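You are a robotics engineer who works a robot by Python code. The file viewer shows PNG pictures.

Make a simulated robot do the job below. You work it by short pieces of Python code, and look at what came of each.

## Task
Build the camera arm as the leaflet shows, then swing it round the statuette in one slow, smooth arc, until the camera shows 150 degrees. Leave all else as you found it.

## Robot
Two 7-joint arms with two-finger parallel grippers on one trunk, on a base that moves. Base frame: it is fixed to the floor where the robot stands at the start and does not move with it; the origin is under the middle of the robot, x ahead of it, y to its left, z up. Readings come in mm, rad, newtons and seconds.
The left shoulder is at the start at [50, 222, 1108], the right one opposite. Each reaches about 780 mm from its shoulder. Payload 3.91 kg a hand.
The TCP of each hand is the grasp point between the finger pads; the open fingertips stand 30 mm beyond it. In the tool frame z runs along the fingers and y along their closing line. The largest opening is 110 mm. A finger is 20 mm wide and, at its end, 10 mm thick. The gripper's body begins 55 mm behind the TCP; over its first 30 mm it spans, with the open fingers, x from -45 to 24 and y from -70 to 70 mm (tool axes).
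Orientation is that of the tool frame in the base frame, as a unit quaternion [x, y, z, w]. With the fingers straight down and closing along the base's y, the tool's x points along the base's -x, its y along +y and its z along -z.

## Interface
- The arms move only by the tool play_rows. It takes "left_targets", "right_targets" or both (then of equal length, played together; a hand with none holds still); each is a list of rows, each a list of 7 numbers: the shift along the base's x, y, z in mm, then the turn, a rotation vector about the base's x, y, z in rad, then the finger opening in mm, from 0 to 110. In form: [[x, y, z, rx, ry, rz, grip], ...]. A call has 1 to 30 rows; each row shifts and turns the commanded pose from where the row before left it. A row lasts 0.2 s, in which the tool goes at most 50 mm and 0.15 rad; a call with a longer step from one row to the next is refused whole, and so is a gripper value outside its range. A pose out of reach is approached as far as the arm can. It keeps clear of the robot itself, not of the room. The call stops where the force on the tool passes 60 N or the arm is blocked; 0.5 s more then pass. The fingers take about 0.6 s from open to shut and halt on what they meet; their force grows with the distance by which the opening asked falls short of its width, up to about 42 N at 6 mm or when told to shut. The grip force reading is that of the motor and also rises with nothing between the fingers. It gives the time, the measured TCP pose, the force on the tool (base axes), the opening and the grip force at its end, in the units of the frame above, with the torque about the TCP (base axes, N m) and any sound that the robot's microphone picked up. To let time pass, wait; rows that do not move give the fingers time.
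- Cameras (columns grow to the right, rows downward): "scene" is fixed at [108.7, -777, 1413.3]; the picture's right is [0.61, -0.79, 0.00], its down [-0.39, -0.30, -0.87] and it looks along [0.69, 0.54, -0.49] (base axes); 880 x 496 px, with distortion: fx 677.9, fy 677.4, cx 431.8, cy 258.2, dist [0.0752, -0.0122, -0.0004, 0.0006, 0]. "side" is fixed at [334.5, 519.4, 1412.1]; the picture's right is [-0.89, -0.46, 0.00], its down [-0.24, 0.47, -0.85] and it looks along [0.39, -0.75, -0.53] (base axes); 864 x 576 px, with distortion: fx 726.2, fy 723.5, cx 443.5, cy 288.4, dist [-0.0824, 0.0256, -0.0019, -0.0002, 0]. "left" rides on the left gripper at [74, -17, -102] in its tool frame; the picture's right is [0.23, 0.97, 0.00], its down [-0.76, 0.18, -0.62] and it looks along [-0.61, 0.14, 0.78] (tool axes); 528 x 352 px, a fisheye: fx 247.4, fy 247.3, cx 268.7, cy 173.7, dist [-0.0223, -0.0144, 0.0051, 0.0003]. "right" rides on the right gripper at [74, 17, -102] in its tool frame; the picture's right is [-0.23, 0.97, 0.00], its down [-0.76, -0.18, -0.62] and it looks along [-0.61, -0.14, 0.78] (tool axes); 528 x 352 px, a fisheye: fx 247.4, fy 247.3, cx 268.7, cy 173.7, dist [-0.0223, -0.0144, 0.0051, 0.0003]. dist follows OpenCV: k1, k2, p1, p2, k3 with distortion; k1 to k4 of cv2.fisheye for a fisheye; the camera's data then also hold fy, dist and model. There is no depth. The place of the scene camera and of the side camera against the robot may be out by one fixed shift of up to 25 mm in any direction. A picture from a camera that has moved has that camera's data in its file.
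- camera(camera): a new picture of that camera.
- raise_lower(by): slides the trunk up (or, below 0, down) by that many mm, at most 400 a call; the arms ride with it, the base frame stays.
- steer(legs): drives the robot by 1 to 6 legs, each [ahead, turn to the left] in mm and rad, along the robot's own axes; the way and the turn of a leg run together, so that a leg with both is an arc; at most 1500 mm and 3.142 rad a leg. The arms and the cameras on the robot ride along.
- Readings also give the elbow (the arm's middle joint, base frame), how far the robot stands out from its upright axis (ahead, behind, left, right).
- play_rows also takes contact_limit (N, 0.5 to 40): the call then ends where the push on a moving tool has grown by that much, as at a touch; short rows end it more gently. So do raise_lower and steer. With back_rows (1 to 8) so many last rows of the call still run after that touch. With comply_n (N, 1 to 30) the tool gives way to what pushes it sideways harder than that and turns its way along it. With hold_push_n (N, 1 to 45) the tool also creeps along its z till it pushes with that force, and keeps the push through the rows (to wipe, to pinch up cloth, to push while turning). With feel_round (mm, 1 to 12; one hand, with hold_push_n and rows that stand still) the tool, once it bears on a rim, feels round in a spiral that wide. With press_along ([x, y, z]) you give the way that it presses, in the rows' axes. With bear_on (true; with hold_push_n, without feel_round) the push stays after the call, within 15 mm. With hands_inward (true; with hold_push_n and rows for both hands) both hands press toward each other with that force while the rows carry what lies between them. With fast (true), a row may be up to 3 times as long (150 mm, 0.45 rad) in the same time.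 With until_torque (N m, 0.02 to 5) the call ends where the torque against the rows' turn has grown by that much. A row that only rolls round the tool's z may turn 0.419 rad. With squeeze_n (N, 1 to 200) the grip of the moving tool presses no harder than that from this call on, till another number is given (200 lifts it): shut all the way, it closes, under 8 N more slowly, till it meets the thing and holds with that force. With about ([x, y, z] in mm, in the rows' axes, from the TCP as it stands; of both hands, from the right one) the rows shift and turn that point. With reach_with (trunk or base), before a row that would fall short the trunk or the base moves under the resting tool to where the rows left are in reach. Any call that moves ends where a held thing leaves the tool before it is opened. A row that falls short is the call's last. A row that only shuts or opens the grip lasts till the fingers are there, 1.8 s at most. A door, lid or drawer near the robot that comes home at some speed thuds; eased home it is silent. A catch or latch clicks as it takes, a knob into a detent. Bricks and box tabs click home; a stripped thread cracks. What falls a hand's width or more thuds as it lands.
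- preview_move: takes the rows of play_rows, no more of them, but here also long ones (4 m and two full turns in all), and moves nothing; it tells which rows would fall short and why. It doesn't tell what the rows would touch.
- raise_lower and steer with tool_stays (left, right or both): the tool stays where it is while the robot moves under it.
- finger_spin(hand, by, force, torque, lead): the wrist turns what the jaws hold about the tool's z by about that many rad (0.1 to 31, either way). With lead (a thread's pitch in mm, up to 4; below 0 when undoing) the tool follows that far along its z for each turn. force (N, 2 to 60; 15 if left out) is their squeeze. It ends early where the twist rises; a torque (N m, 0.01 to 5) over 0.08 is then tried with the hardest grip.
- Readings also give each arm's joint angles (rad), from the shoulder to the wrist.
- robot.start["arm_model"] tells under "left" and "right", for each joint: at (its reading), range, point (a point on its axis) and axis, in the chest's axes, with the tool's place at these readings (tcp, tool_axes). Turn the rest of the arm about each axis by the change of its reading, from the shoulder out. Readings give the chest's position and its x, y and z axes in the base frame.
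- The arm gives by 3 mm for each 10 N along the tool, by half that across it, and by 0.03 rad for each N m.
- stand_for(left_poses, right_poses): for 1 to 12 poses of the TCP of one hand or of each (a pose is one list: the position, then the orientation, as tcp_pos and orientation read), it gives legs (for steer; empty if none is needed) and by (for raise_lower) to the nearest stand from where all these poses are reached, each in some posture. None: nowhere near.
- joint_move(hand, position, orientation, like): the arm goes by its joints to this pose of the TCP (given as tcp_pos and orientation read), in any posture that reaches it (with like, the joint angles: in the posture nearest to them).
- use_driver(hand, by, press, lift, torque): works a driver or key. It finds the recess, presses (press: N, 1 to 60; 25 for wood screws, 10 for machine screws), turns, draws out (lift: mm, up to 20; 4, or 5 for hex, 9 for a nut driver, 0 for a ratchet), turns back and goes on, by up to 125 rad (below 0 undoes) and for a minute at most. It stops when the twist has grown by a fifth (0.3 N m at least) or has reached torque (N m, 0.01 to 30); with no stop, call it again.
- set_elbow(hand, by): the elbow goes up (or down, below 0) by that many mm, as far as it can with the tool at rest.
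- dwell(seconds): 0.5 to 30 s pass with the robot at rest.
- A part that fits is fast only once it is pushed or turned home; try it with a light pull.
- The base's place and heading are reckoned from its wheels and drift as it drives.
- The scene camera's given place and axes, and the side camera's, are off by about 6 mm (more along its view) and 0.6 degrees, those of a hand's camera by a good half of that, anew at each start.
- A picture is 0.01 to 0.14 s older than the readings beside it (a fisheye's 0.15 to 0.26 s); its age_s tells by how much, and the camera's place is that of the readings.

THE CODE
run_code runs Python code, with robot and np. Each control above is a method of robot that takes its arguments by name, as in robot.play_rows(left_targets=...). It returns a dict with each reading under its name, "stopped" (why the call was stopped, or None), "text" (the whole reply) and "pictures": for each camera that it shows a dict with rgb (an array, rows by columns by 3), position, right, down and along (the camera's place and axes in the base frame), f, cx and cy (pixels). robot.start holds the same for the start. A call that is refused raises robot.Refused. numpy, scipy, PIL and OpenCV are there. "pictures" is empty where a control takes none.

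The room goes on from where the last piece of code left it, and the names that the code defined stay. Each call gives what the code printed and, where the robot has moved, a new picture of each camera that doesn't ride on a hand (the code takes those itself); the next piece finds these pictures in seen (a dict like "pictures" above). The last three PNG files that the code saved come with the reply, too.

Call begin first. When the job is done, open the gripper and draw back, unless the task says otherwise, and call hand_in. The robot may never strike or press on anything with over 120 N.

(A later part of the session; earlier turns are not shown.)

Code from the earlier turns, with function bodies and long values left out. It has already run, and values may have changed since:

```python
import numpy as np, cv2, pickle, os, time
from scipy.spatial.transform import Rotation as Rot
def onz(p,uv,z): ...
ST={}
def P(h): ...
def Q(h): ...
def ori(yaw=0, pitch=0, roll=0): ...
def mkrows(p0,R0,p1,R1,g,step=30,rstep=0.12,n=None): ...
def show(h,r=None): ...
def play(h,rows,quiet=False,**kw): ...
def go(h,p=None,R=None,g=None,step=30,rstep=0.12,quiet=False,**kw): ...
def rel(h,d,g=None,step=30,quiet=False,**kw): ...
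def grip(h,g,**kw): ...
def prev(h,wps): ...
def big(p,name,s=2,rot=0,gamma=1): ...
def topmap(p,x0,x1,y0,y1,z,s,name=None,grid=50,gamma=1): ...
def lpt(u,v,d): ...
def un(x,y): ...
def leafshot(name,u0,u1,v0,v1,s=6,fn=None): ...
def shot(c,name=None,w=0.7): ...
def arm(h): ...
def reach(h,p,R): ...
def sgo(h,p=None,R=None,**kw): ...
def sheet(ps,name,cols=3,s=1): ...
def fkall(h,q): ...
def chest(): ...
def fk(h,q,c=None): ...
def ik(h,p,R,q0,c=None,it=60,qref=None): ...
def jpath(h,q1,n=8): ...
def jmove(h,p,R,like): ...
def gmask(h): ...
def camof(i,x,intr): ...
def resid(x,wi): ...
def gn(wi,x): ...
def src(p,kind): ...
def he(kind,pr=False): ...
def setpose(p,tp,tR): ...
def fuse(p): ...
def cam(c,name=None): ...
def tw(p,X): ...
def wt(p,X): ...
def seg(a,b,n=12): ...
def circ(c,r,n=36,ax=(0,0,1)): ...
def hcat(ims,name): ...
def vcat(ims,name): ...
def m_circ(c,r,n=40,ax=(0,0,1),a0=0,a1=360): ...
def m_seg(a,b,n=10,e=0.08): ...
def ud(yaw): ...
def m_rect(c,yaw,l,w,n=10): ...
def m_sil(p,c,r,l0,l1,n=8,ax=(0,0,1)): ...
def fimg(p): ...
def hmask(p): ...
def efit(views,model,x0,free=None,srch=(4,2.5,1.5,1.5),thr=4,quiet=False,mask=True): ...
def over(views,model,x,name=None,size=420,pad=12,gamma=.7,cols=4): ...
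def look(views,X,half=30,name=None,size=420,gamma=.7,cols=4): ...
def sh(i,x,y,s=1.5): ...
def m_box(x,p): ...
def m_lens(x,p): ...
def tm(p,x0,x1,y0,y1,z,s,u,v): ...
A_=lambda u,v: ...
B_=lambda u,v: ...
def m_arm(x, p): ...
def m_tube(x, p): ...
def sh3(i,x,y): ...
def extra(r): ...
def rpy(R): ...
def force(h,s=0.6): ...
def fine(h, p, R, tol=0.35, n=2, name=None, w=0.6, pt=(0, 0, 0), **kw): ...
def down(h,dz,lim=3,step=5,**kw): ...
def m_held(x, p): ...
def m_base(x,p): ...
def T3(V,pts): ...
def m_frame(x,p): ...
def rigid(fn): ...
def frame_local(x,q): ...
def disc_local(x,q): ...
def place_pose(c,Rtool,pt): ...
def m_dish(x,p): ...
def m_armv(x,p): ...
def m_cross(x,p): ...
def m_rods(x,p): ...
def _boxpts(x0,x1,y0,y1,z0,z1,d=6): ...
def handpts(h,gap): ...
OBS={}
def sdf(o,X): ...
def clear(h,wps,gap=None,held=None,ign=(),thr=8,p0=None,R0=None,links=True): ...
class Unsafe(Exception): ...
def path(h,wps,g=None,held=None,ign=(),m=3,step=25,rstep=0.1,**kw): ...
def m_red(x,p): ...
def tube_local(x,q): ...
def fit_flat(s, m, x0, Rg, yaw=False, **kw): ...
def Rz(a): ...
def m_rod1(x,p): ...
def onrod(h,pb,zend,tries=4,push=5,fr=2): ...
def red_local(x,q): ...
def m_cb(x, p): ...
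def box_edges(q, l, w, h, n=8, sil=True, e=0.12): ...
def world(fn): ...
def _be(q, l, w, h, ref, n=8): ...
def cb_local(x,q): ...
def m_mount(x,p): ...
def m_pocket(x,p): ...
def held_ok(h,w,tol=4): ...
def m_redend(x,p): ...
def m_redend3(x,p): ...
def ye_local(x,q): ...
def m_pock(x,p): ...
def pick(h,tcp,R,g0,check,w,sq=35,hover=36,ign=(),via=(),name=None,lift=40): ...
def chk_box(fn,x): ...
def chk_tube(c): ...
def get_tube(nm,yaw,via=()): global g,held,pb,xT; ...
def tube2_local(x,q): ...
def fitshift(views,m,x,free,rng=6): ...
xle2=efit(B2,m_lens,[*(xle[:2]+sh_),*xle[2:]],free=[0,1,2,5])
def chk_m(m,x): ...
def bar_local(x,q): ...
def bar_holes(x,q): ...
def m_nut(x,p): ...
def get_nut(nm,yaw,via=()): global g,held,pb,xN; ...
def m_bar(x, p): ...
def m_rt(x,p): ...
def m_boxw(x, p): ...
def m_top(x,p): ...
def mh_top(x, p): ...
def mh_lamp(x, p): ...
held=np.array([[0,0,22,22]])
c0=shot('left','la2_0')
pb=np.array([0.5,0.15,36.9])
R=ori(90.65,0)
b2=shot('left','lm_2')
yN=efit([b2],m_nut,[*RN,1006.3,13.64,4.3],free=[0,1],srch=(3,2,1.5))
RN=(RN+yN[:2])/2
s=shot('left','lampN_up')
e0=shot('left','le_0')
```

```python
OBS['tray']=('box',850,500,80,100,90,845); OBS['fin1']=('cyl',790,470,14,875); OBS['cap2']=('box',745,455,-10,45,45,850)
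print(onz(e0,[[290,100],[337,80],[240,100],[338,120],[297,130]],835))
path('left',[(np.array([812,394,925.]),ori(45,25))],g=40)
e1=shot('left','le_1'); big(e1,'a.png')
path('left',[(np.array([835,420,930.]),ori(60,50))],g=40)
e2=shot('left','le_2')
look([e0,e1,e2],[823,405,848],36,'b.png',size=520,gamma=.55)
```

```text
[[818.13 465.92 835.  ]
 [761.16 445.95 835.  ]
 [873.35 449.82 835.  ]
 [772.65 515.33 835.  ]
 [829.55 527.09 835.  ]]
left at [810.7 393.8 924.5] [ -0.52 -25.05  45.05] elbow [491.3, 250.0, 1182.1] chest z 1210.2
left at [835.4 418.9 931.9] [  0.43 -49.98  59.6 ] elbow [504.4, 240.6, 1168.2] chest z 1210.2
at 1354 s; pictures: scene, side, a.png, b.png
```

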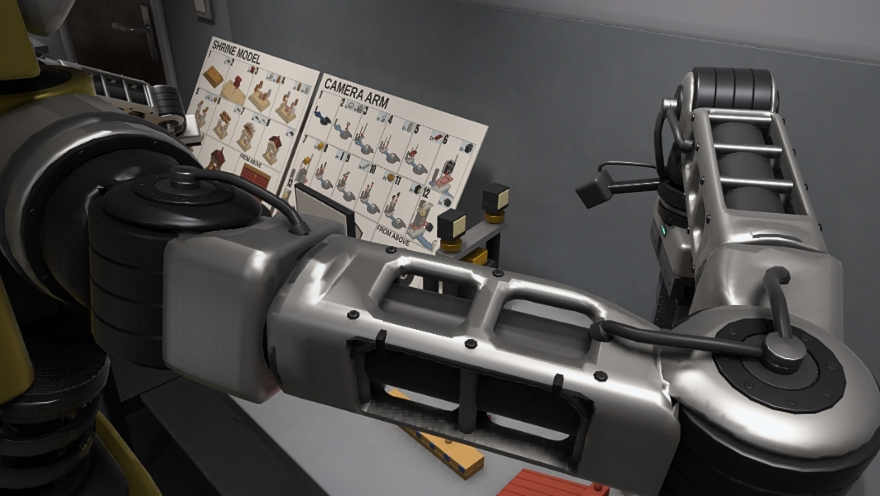

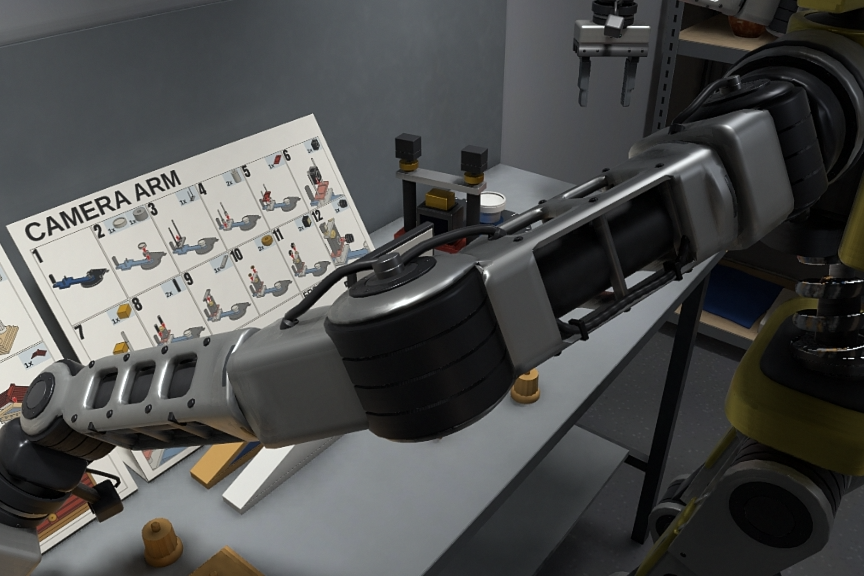

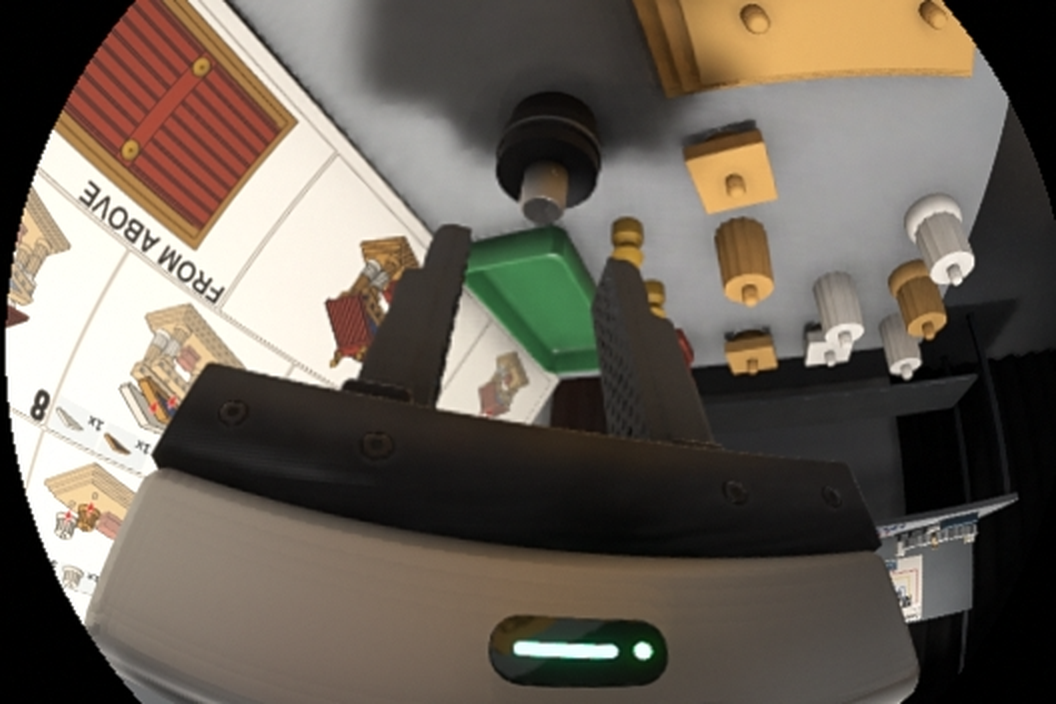

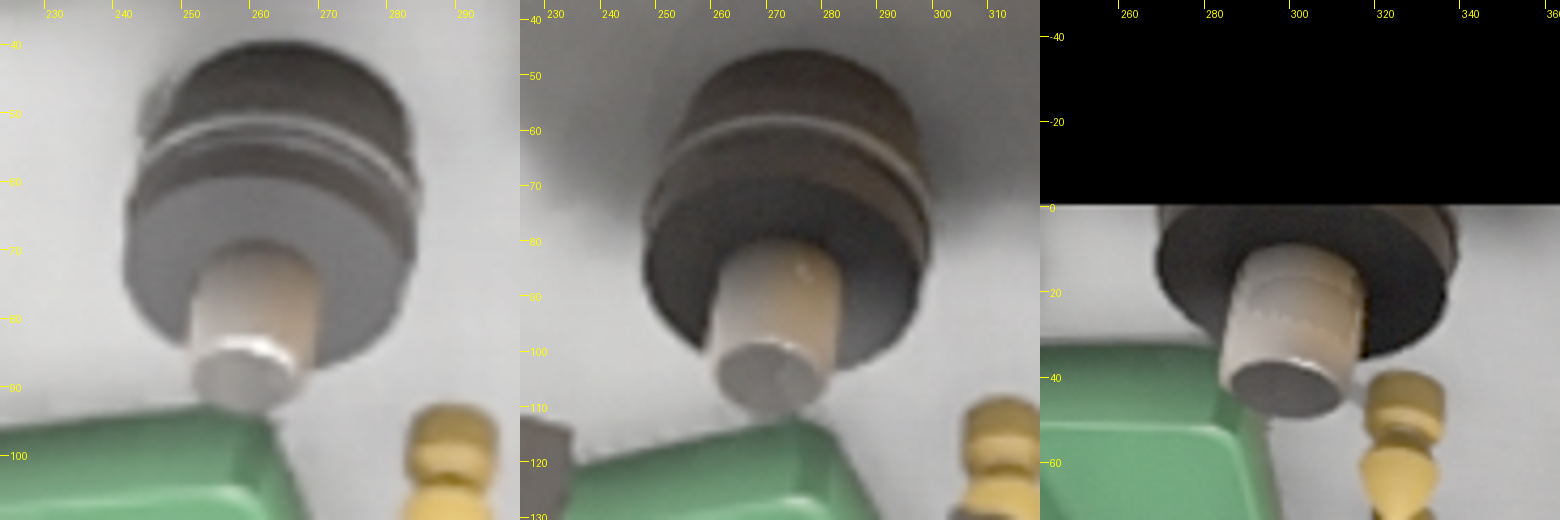

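```python
def lens_edges(c,ax,p,x): # c: centre of barrel back face, ax: stub direction ; x: rtop, L, rstub, rbar
    ax=np.array(ax,float)/np.linalg.norm(ax); c=np.array(c,float)
    out=[m_sil(p,c,x[2],7,x[1]-4,n=6,ax=ax),m_sil(p,c,x[3],-27,-2,n=8,ax=ax)]
    front=(p['position']-c)@ax>0
    if front:
        out.append(m_circ(c+ax*x[1],x[0],16,ax=ax)); M=m_circ(c,x[3],40,ax=ax)
        d=p['position']-c; d-=ax*(d@ax); d/=np.linalg.norm(d); k=((M[:,:3]-c)@d)/x[3]; out.append(M[np.argsort(-k)[:28]])
    return np.concatenate(out)
def m_len(x,p): return lens_edges(x[:3],[0,0,1],p,x[3:7])
xle=efit([c0,e0,e1,e2],m_len,[823.2,405.3,850.7,6.3,19.5,8,19],srch=(3,2,1.5,1.2))
over([c0,e0,e1,e2],m_len,xle,'b.png',gamma=.55)
path('left',[(np.array([800,380,960.]),ori(45,25))],g=40)
Rm=ori(90.7,55,180)
path('right',[(np.array([740,-600,1060.]),ori(-80,0)),(np.array([790,-500,1030.]),ori(90.7,30,180)),(np.array([799,-430,975.]),Rm)],g=60)
m0=shot('right','mt_0'); big(m0,'a.png',rot=0); arm('right')
```

```text
fit [822.46 404.45 852.49   6.46  18.39   8.11  18.82] n 255 / 288 mad 0.35
left at [799.4 380.2 958.9] [ -0.41 -24.97  45.24] elbow [467.4, 257.0, 1197.9] chest z 1210.2
right at [ 798.9 -429.   973.6] [ -0.23  55.16 -89.57] elbow [516.8, -634.5, 1082.5] chest z 1210.2
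right q [1.028, 0.513, -0.948, 1.066, -1.192, 1.415, -1.41] elbow [516.8, -634.5, 1082.5] chest [294.0, -238.1, 1210.2] base [295.0, -241.6, -0.166]
at 1360 s; pictures: scene, side, b.png, a.png
```

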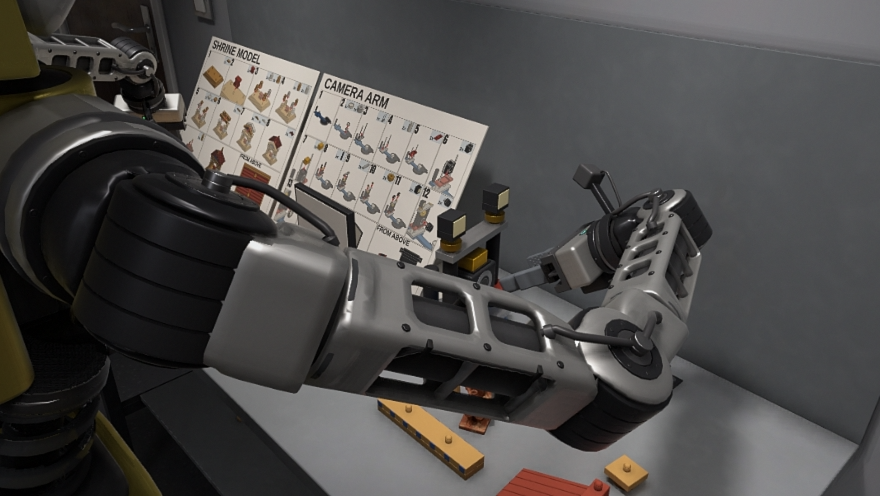

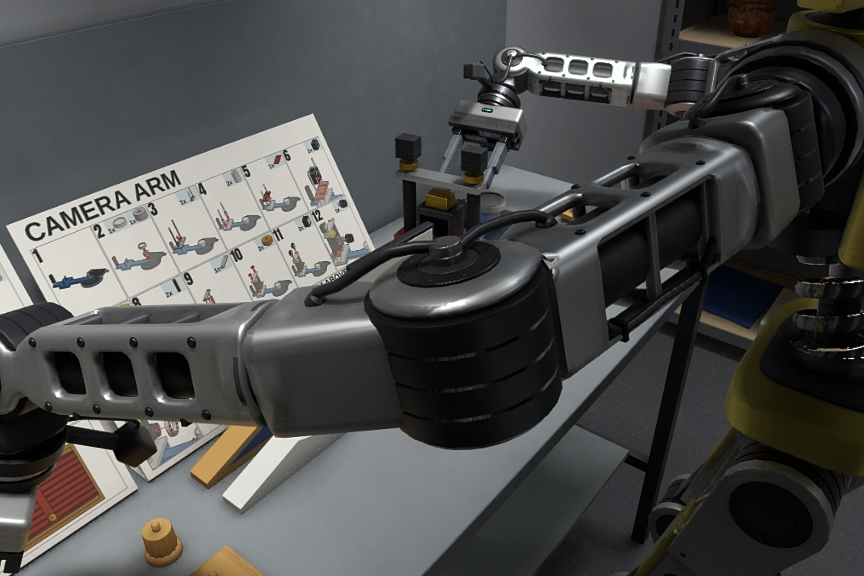

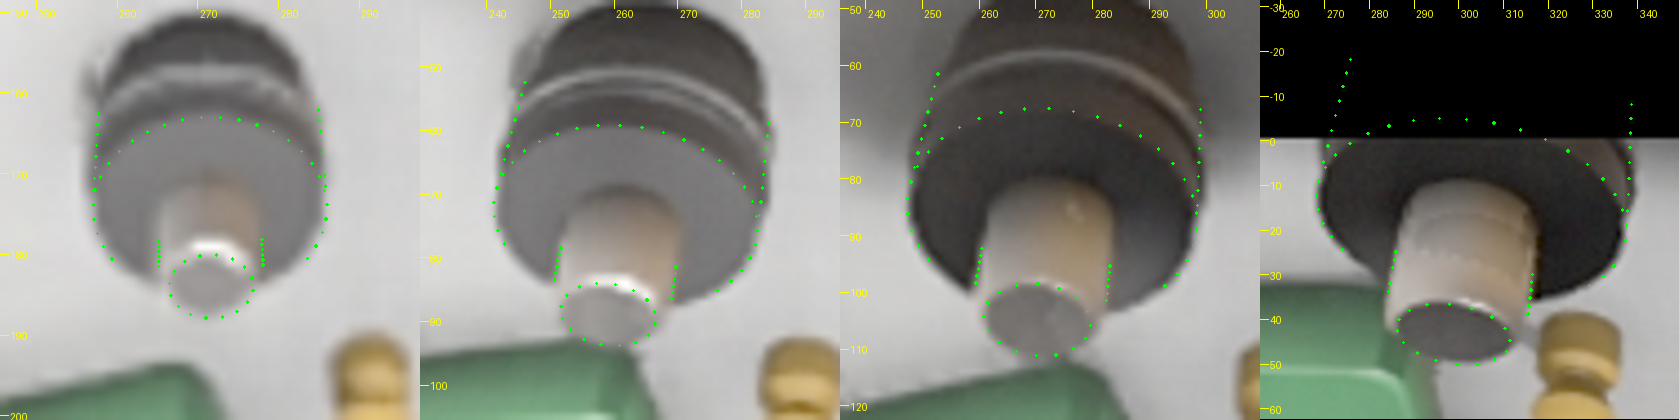

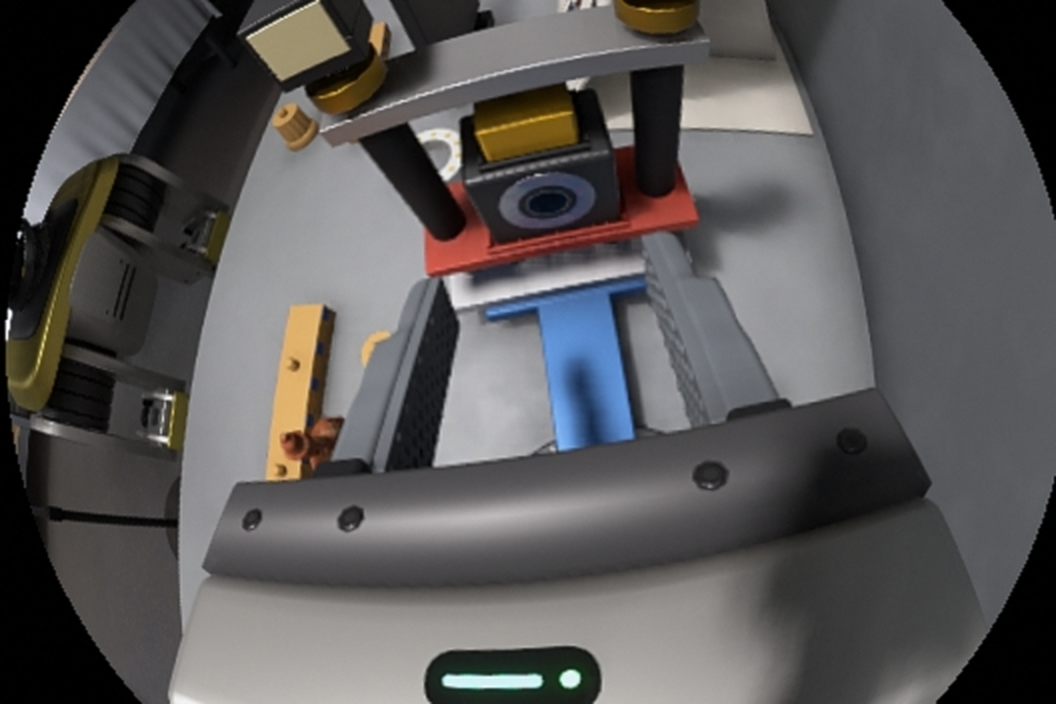

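```python
path('right',[(np.array([799,-440,935.]),ori(90.7,62,180))],g=60)
m1=shot('right','mt_1'); arm('right')
path('right',[(np.array([775,-420,945.]),ori(70,60,180))],g=60)
m2=shot('right','mt_2')
path('right',[(np.array([799,-400,935.]),ori(90.7,60,180))],g=60)
m3=shot('right','mt_3')
AX=ud(90.7)[0]
def m_mount(x,p): return np.r_[m_circ(x[:3],x[3],40,ax=AX),m_circ(x[:3],x[4],24,ax=AX)]
xM=efit([m0,m1,m2,m3],m_mount,[799.5,-354,919.7,20.5,12.3],srch=(4,3,2,1.5))
over([m0,m1,m2,m3],m_mount,xM,'b.png',gamma=.6,size=560,cols=2)
```

```text
right at [ 799.2 -439.6  936.6] [  0.65  61.87 -88.76] elbow [515.6, -621.8, 1063.9] chest z 1210.2
right q [0.96, 0.461, -0.904, 0.885, -1.121, 1.449, -1.609] elbow [516.3, -620.8, 1065.0] chest [294.0, -238.1, 1210.2] base [295.0, -241.6, -0.166]
right at [ 774.9 -420.9  945.3] [  -0.16   59.82 -110.22] elbow [448.3, -671.6, 1047.3] chest z 1210.2
right at [ 797.2 -399.6  933.8] [ -0.19  60.09 -89.36] elbow [516.6, -609.3, 1056.7] chest z 1210.2
fit [ 800.04 -353.6   922.54   20.17   12.27] n 256 / 256 mad 0.31
at 1366 s; pictures: scene, side, b.png
```

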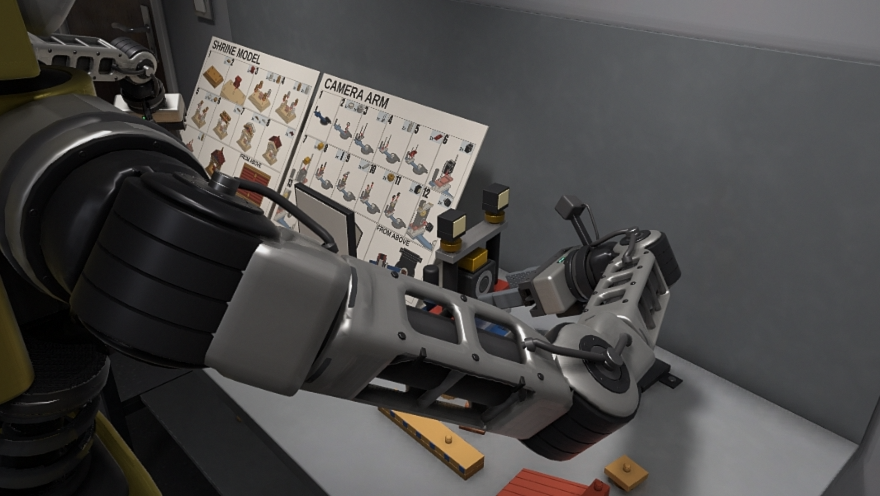

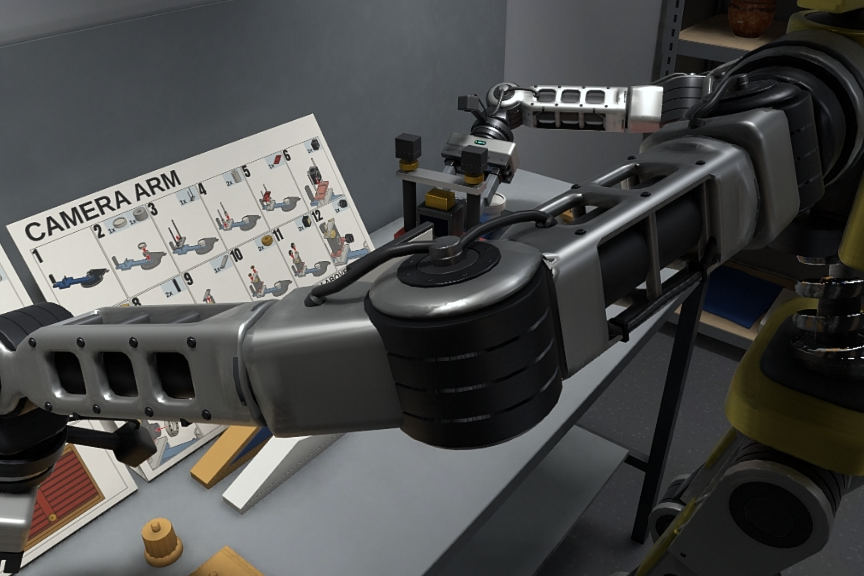

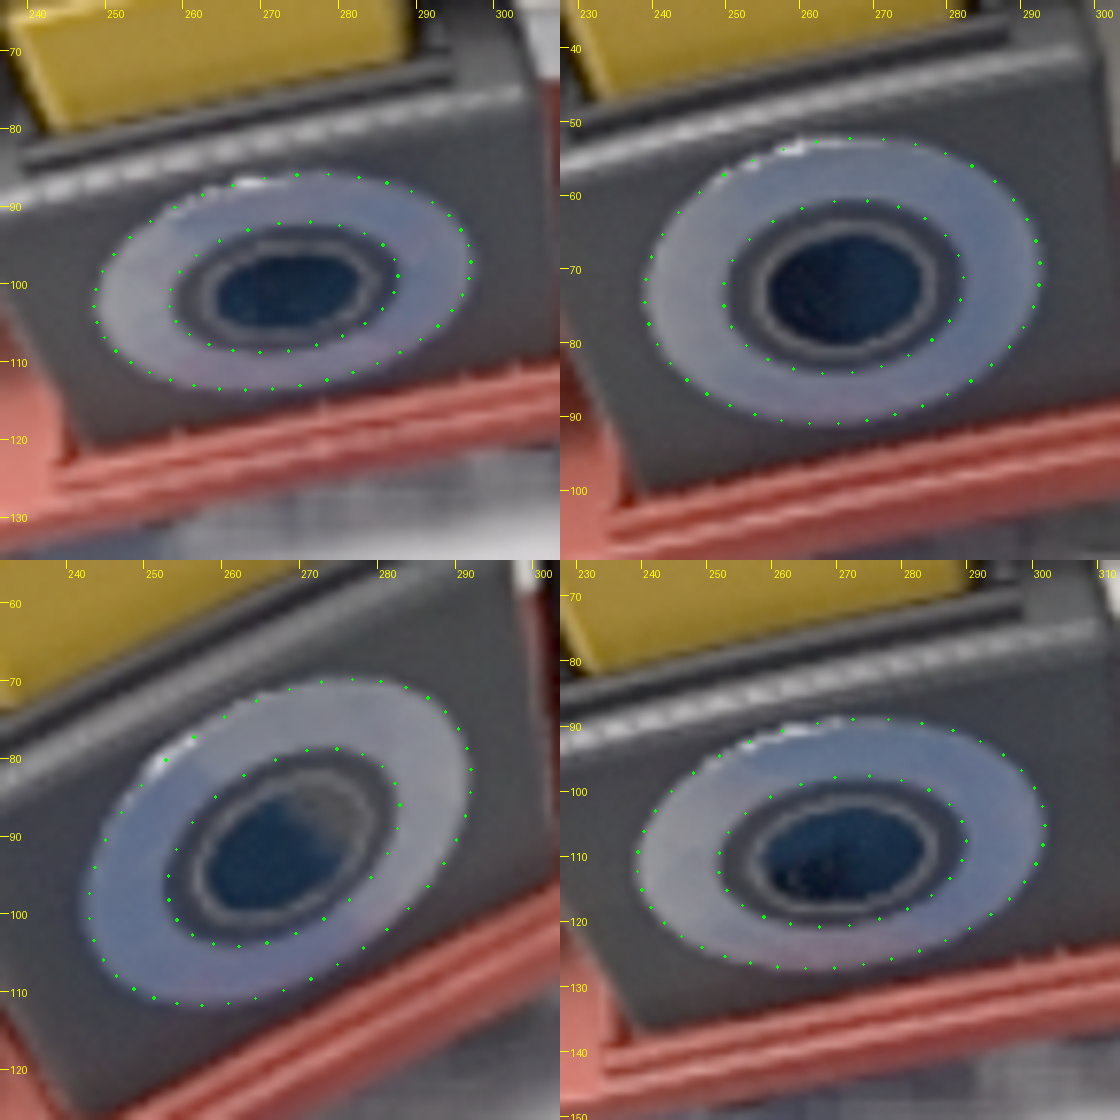

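```python
path('right',[(np.array([795,-450,975.]),ori(90.7,58,180)),(np.array([720,-470,1100.]),ori(90,55,180))],g=60)
OBS['lens']=('cyl',xle[0],xle[1],19.5,852.5); OBS['stub']=('cyl',xle[0],xle[1],8,871)
R=ori(45,25); pt=np.array([0,0,22.5]); C=np.array([xle[0],xle[1],865.3]); T=place_pose(C,R,pt); print(T)
path('left',[(T+[0,0,45],R),(T+[0,0,24],R)],g=32)
s=fine('left',C+[0,0,20],R,pt=pt,n=1)
y=efit([s],m_len,xle,free=[0,1],srch=(3,2,1.5)); over([s],m_len,y,'a.png',gamma=.55,size=600)
print(clear('left',[(T,R)],gap=32))
```

```text
right at [ 721.9 -470.1 1099.3] [  0.13  55.01 -89.93] elbow [457.7, -708.2, 1117.4] chest z 1210.2
[815.74 397.73 885.69]
left at [814.2 398.8 910.1] [  0.31 -25.15  45.12] elbow [504.4, 240.8, 1173.7] chest z 1210.2
fine err [-0.86 -0.11 -0.29] [-0.24 -0.07  0.26]
fit [823.38 404.71 852.49   6.46  18.39   8.11  18.82] n 69 / 72 mad 0.34
  close: {('finger', 'stub'): (6.9, [817.0, 397.0, 896.0]), ('finger', 'lens'): (1.8, [816.0, 398.0, 886.0])}
1.8
at 1371 s; pictures: scene, side, a.png
```

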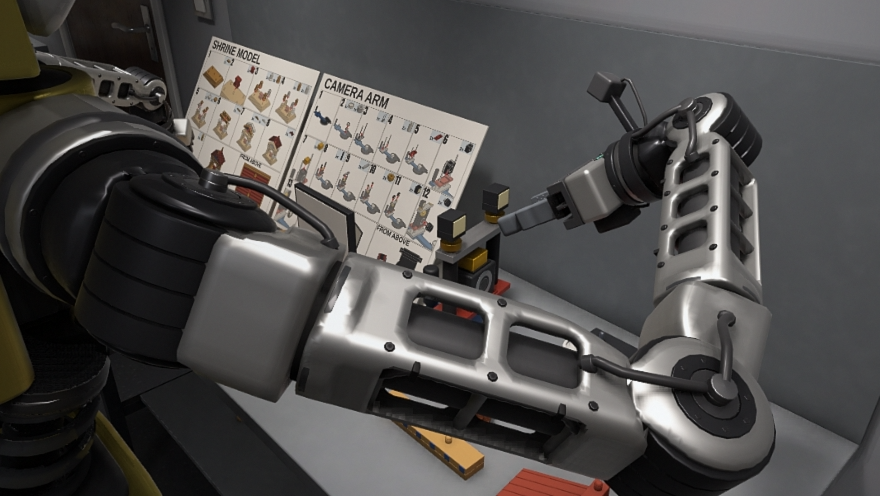

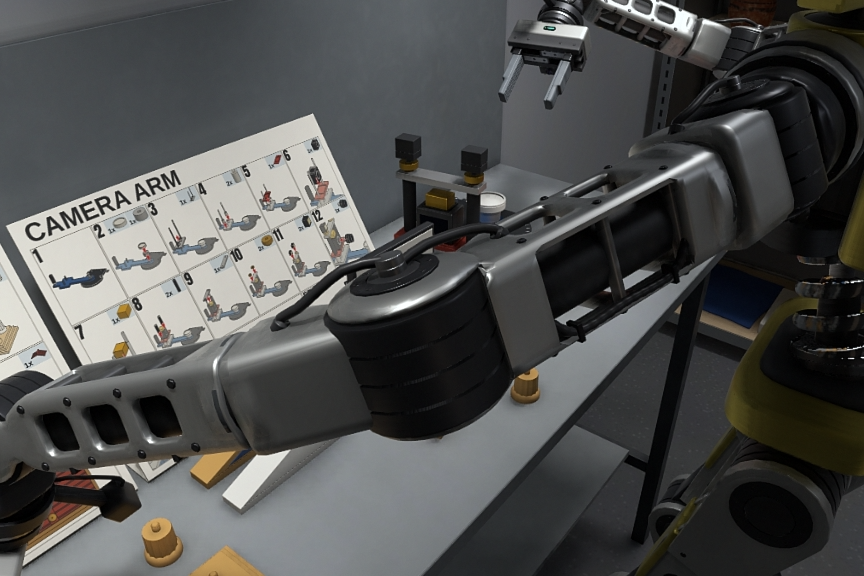

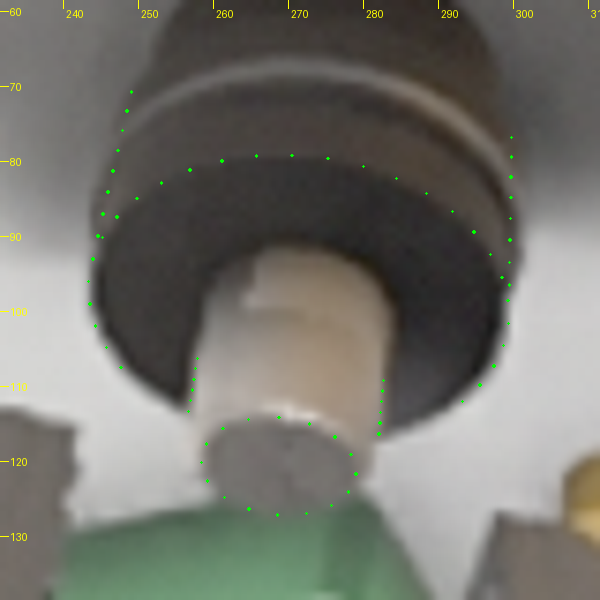

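```python
r=down('left',s['T'][2]-T[2],lim=3,step=2,quiet=True); s=shot('left','pre'); print(tw(s,pt),r['stopped'])
y=efit([s],m_len,xle,free=[0,1],srch=(3,2,1.5))
if r['stopped'] or np.abs(y-xle).max()>2.5: raise Unsafe('check')
grip('left',0,squeeze_n=42); held_ok('left',16)
g=shot('left','g_lens'); rel('left',[0,0,50],step=8,quiet=True); held_ok('left',16)
OBS.pop('lens'); OBS.pop('stub')
s=shot('left','h_lens'); big(s,'a.png')
cL=wt(g,(y[:3]+xle[:3])/2); aL=g['R'].inv().apply([0,0,1]); print(cL,aL)
```

```text
[824.38 403.14 866.53] None
fit [823.33 404.57 852.49   6.46  18.39   8.11  18.82] n 54 / 72 mad 0.29
left p [817.2 396.8 886.7] rpy [ -0.21 -25.02  44.83] F [-0.1, 1.3, 0.7] T [0.04, 0.05, 0.01] gap 14.4 gf 42.1 t 1374.4 
[ 6.06  1.3  35.31] [-0.42 -0.   -0.91]
at 1378 s; pictures: scene, side, a.png
```

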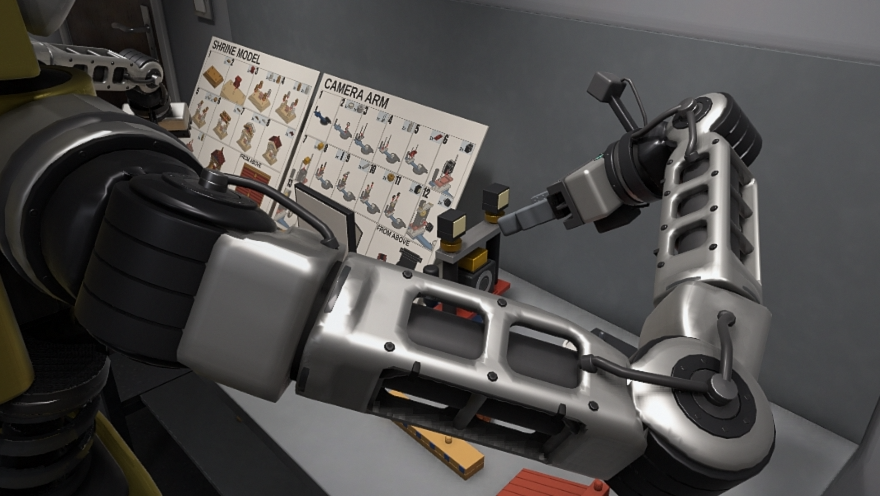

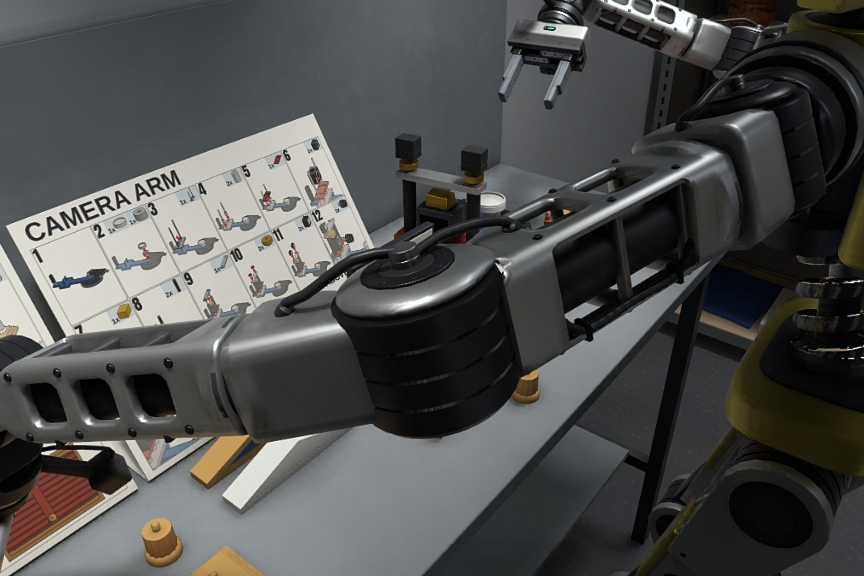

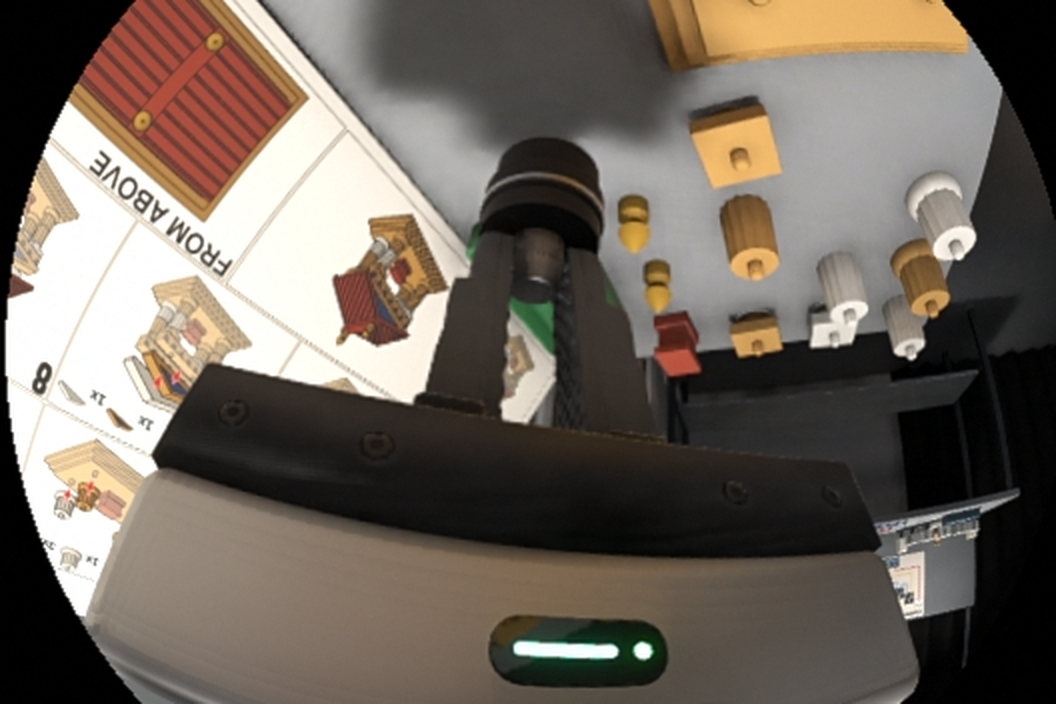

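```python
cL[1]=0; held=np.array([[*(cL-aL*z),21] for z in (8,24)])
RH=ori(-90,65,180); H=np.array([680,-225,1110.]); TH=place_pose(H,RH,cL); print(TH,RH.apply(aL))
path('left',[(np.array([780,330,1020.]),ori(55,15)),(np.array([720,150,1110.]),ori(85,0)),(np.array([690,-50,1140.]),ori(-90,30,180)),(TH,RH)],held=held,step=20,rstep=0.08)
held_ok('left',16)
sl=shot('left','ho_l0'); sr=shot('right','ho_r0'); arm('left'); big(sl,'a.png'); big(sr,'b.png')
```

```text
[ 680.   -190.44 1119.43] [ 0.  1. -0.]
left at [ 680.5 -192.7 1119.2] [ 0.23 65.18 89.77] elbow [531.6, 222.5, 1166.6] chest z 1209.4
left q [1.087, 1.218, -1.068, 2.192, -0.993, 0.737, -0.759] elbow [531.6, 222.5, 1166.6] chest [293.3, -239.0, 1209.4] base [295.0, -241.6, -0.166]
at 1387 s; pictures: scene, side, a.png, b.png
```

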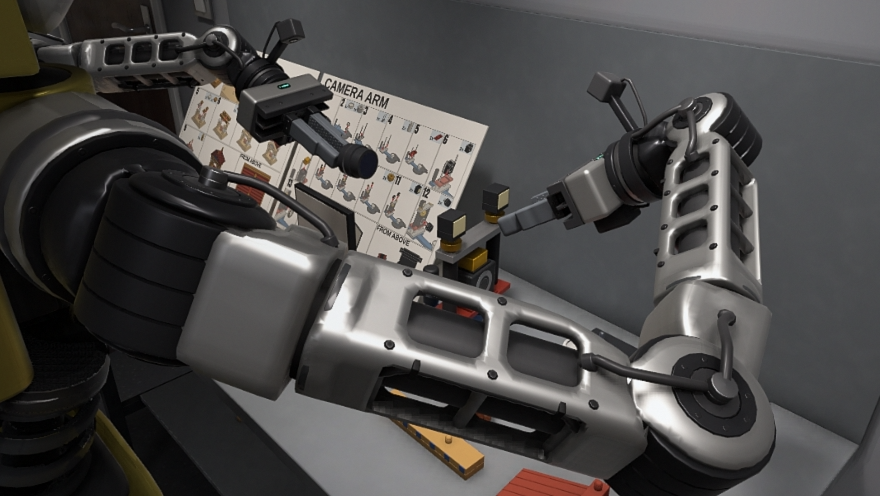

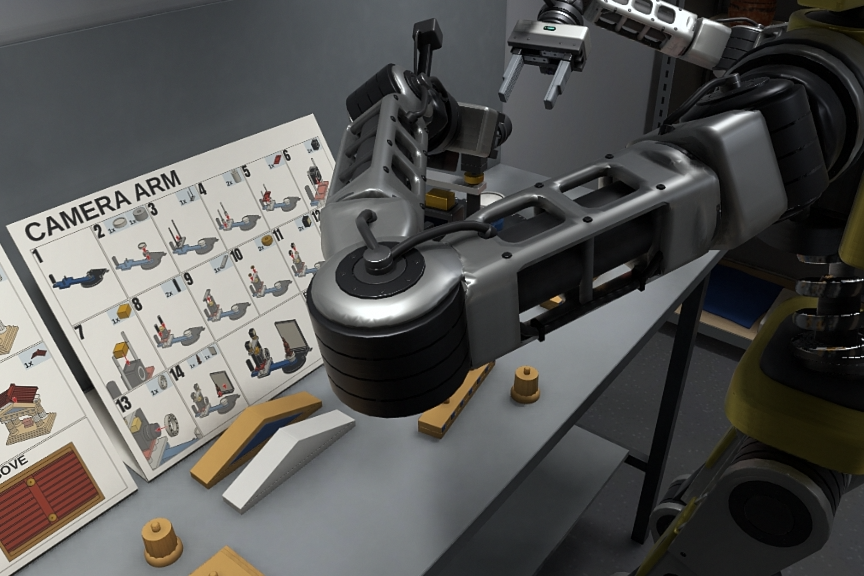

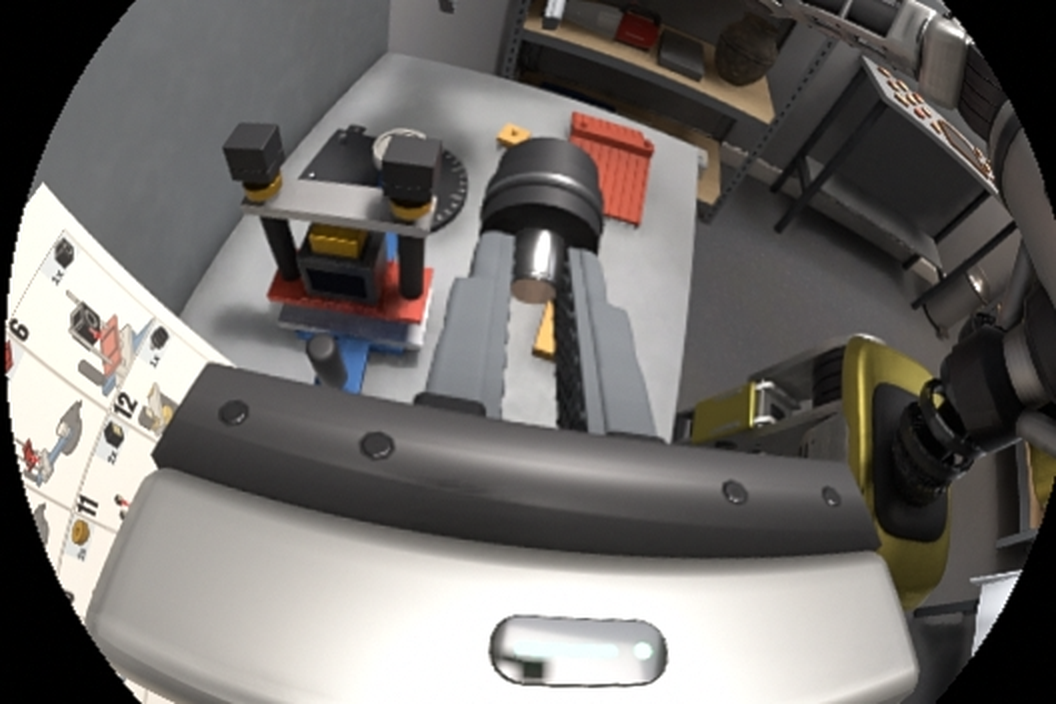

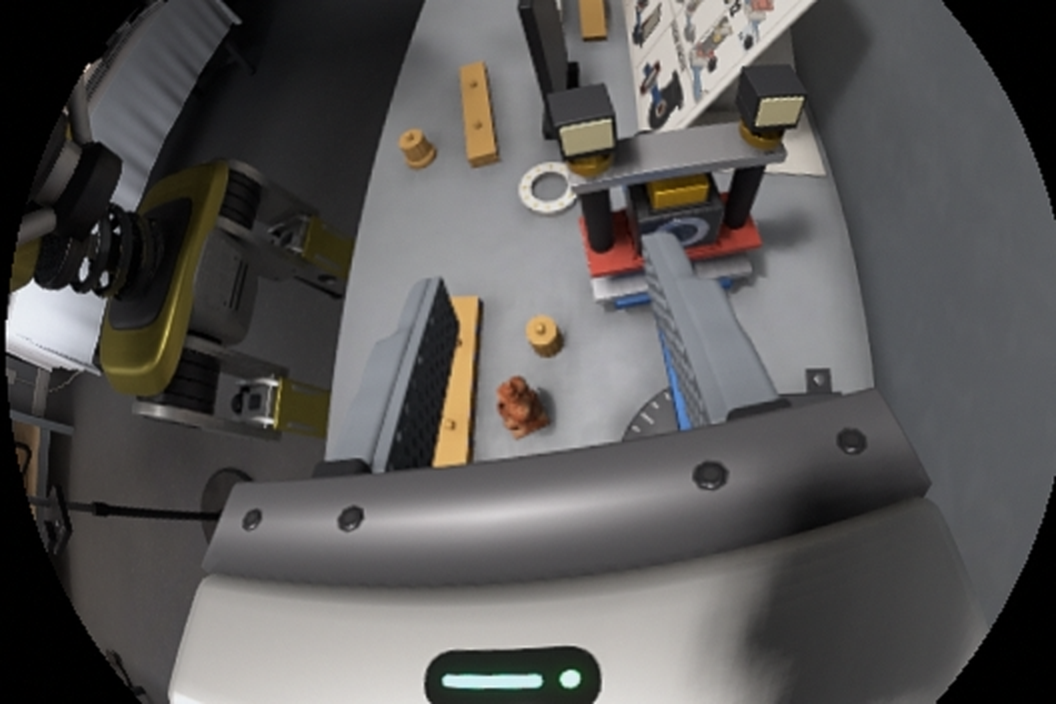

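```python
Hc=tw(sl,cL); aW=sl['R'].apply(aL); print(Hc,aW)
RG=ori(90,58,180)
path('right',[(np.array([690,-400,1135.]),RG),(np.array([680,-315,1125.]),RG)],g=60)
sr=shot('right','ho_r1'); sl=shot('left','ho_l1'); big(sr,'a.png')
look([sr,sl],tw(sl,cL-aL*14),36,'b.png',size=620,gamma=.6)
```

```text
[ 680.85 -226.92 1109.32] [ 0.01  1.   -0.  ]
right at [ 681.1 -314.3 1127.7] [ -0.55  57.77 -90.49] elbow [500.6, -667.5, 1111.5] chest z 1209.4
at 1390 s; pictures: scene, side, a.png, b.png
```

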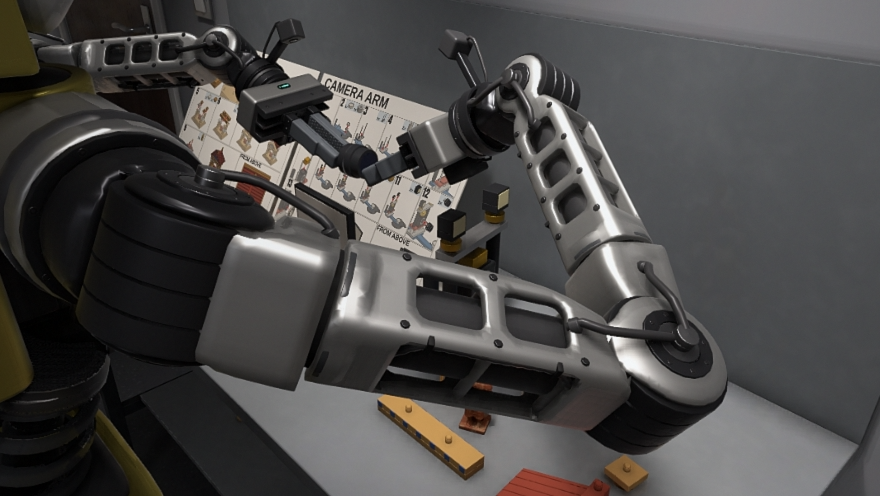

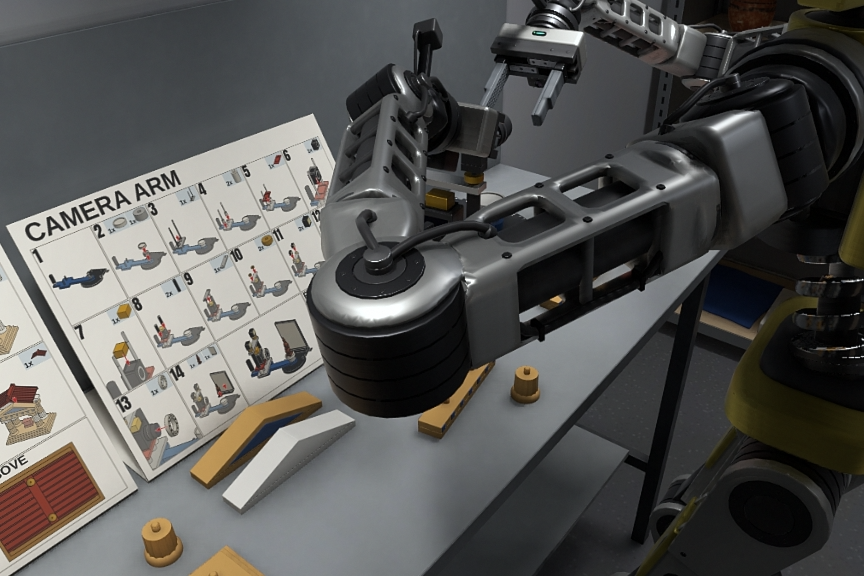

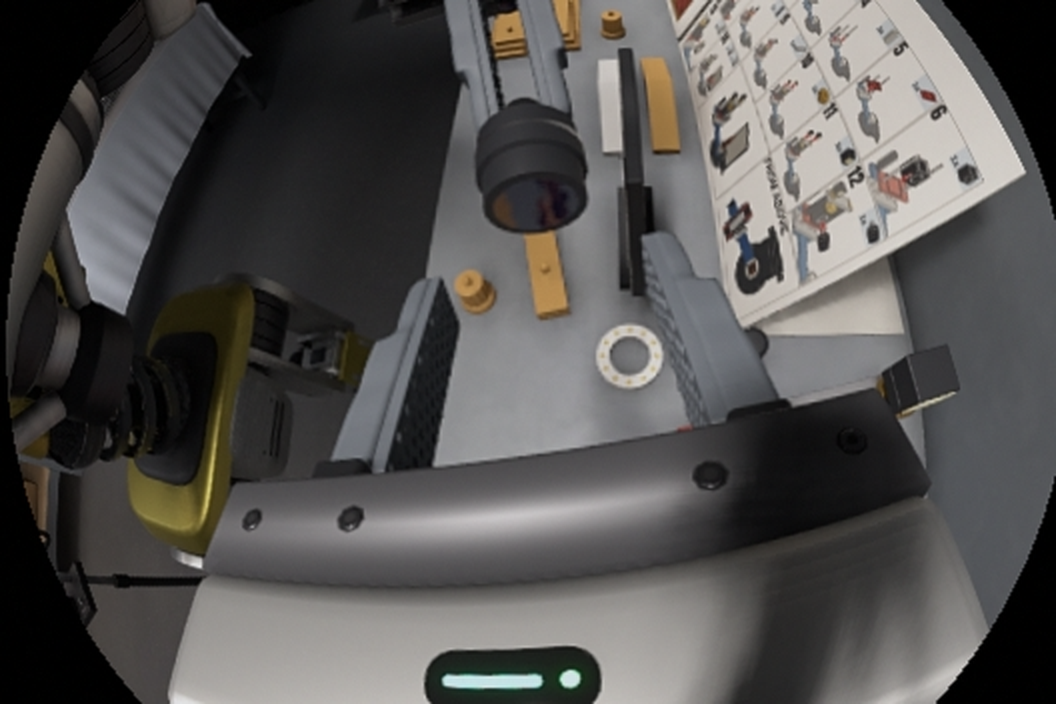

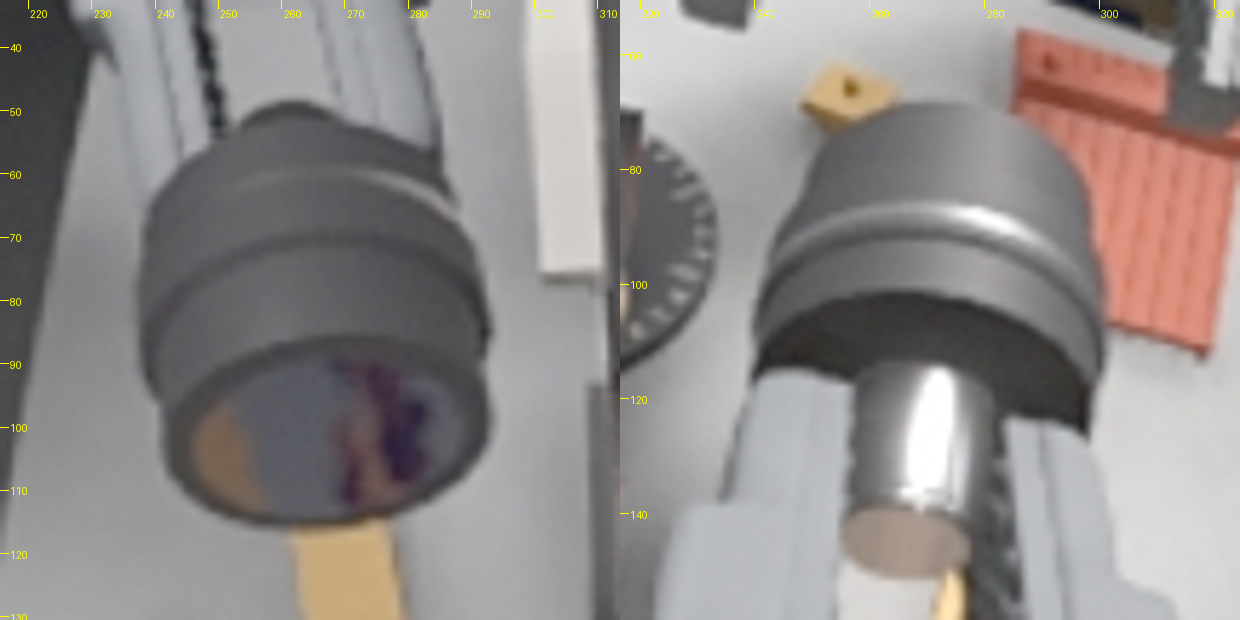

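```python
def axv(a,b): return Rot.from_euler('zx',[a,b],degrees=True).apply([0,1.,0])
def near_arc(c,r,ax,p,n=40,k=20):
    M=m_circ(c,r,n,ax=ax); d=p['position']-c; d=d-ax*(d@ax); d/=np.linalg.norm(d); u=np.cross(ax,d)
    t=np.radians(np.linspace(-k*180/n,k*180/n,k)); X=c+r*(np.outer(np.cos(t),d)+np.outer(np.sin(t),u)); T=-np.outer(np.sin(t),d)+np.outer(np.cos(t),u); return np.c_[X,T]
def lens_full(c,ax,p,q,stub=True):
    # q: Lnose, rnose, rglass, rring, s0, s1
    out=[m_sil(p,c,q[3],-q[5]+1,-q[4]-1,n=5,ax=ax),m_sil(p,c,q[1],-q[0]+1,-q[5]-4,n=4,ax=ax),near_arc(c,18.9,ax,p,k=14)]
    if (p['position']-c)@ax<0:
        out+=[m_circ(c-ax*q[0],q[1],36,ax=ax),m_circ(c-ax*q[0],q[2],24,ax=ax)]
    else:
        out+=[near_arc(c-ax*q[0],q[1],ax,p,k=16),m_circ(c+ax*18.4,6.46,16,ax=ax),near_arc(c,8.1,ax,p,n=16,k=6)]
    return np.concatenate(out)
def m_lh(x,p): return lens_full(x[:3],axv(x[3],x[4]),p,x[5:11])
x0=np.array([*Hc,0,0,32,18,15.5,20.5,9,20])
xH=efit([sr,sl],m_lh,x0,free=[0,1,2,3,4,5,6,7,8],srch=(3,2,1.5,1.2),mask=False); over([sr,sl],m_lh,xH,'b.png',size=620,gamma=.6)
```

```text
fit [ 680.55 -227.2  1108.67   -0.85   -0.09   31.94   17.89   17.83   19.84    9.     20.  ] n 157 / 162 mad 0.19
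at 1390 s; pictures: b.png
```

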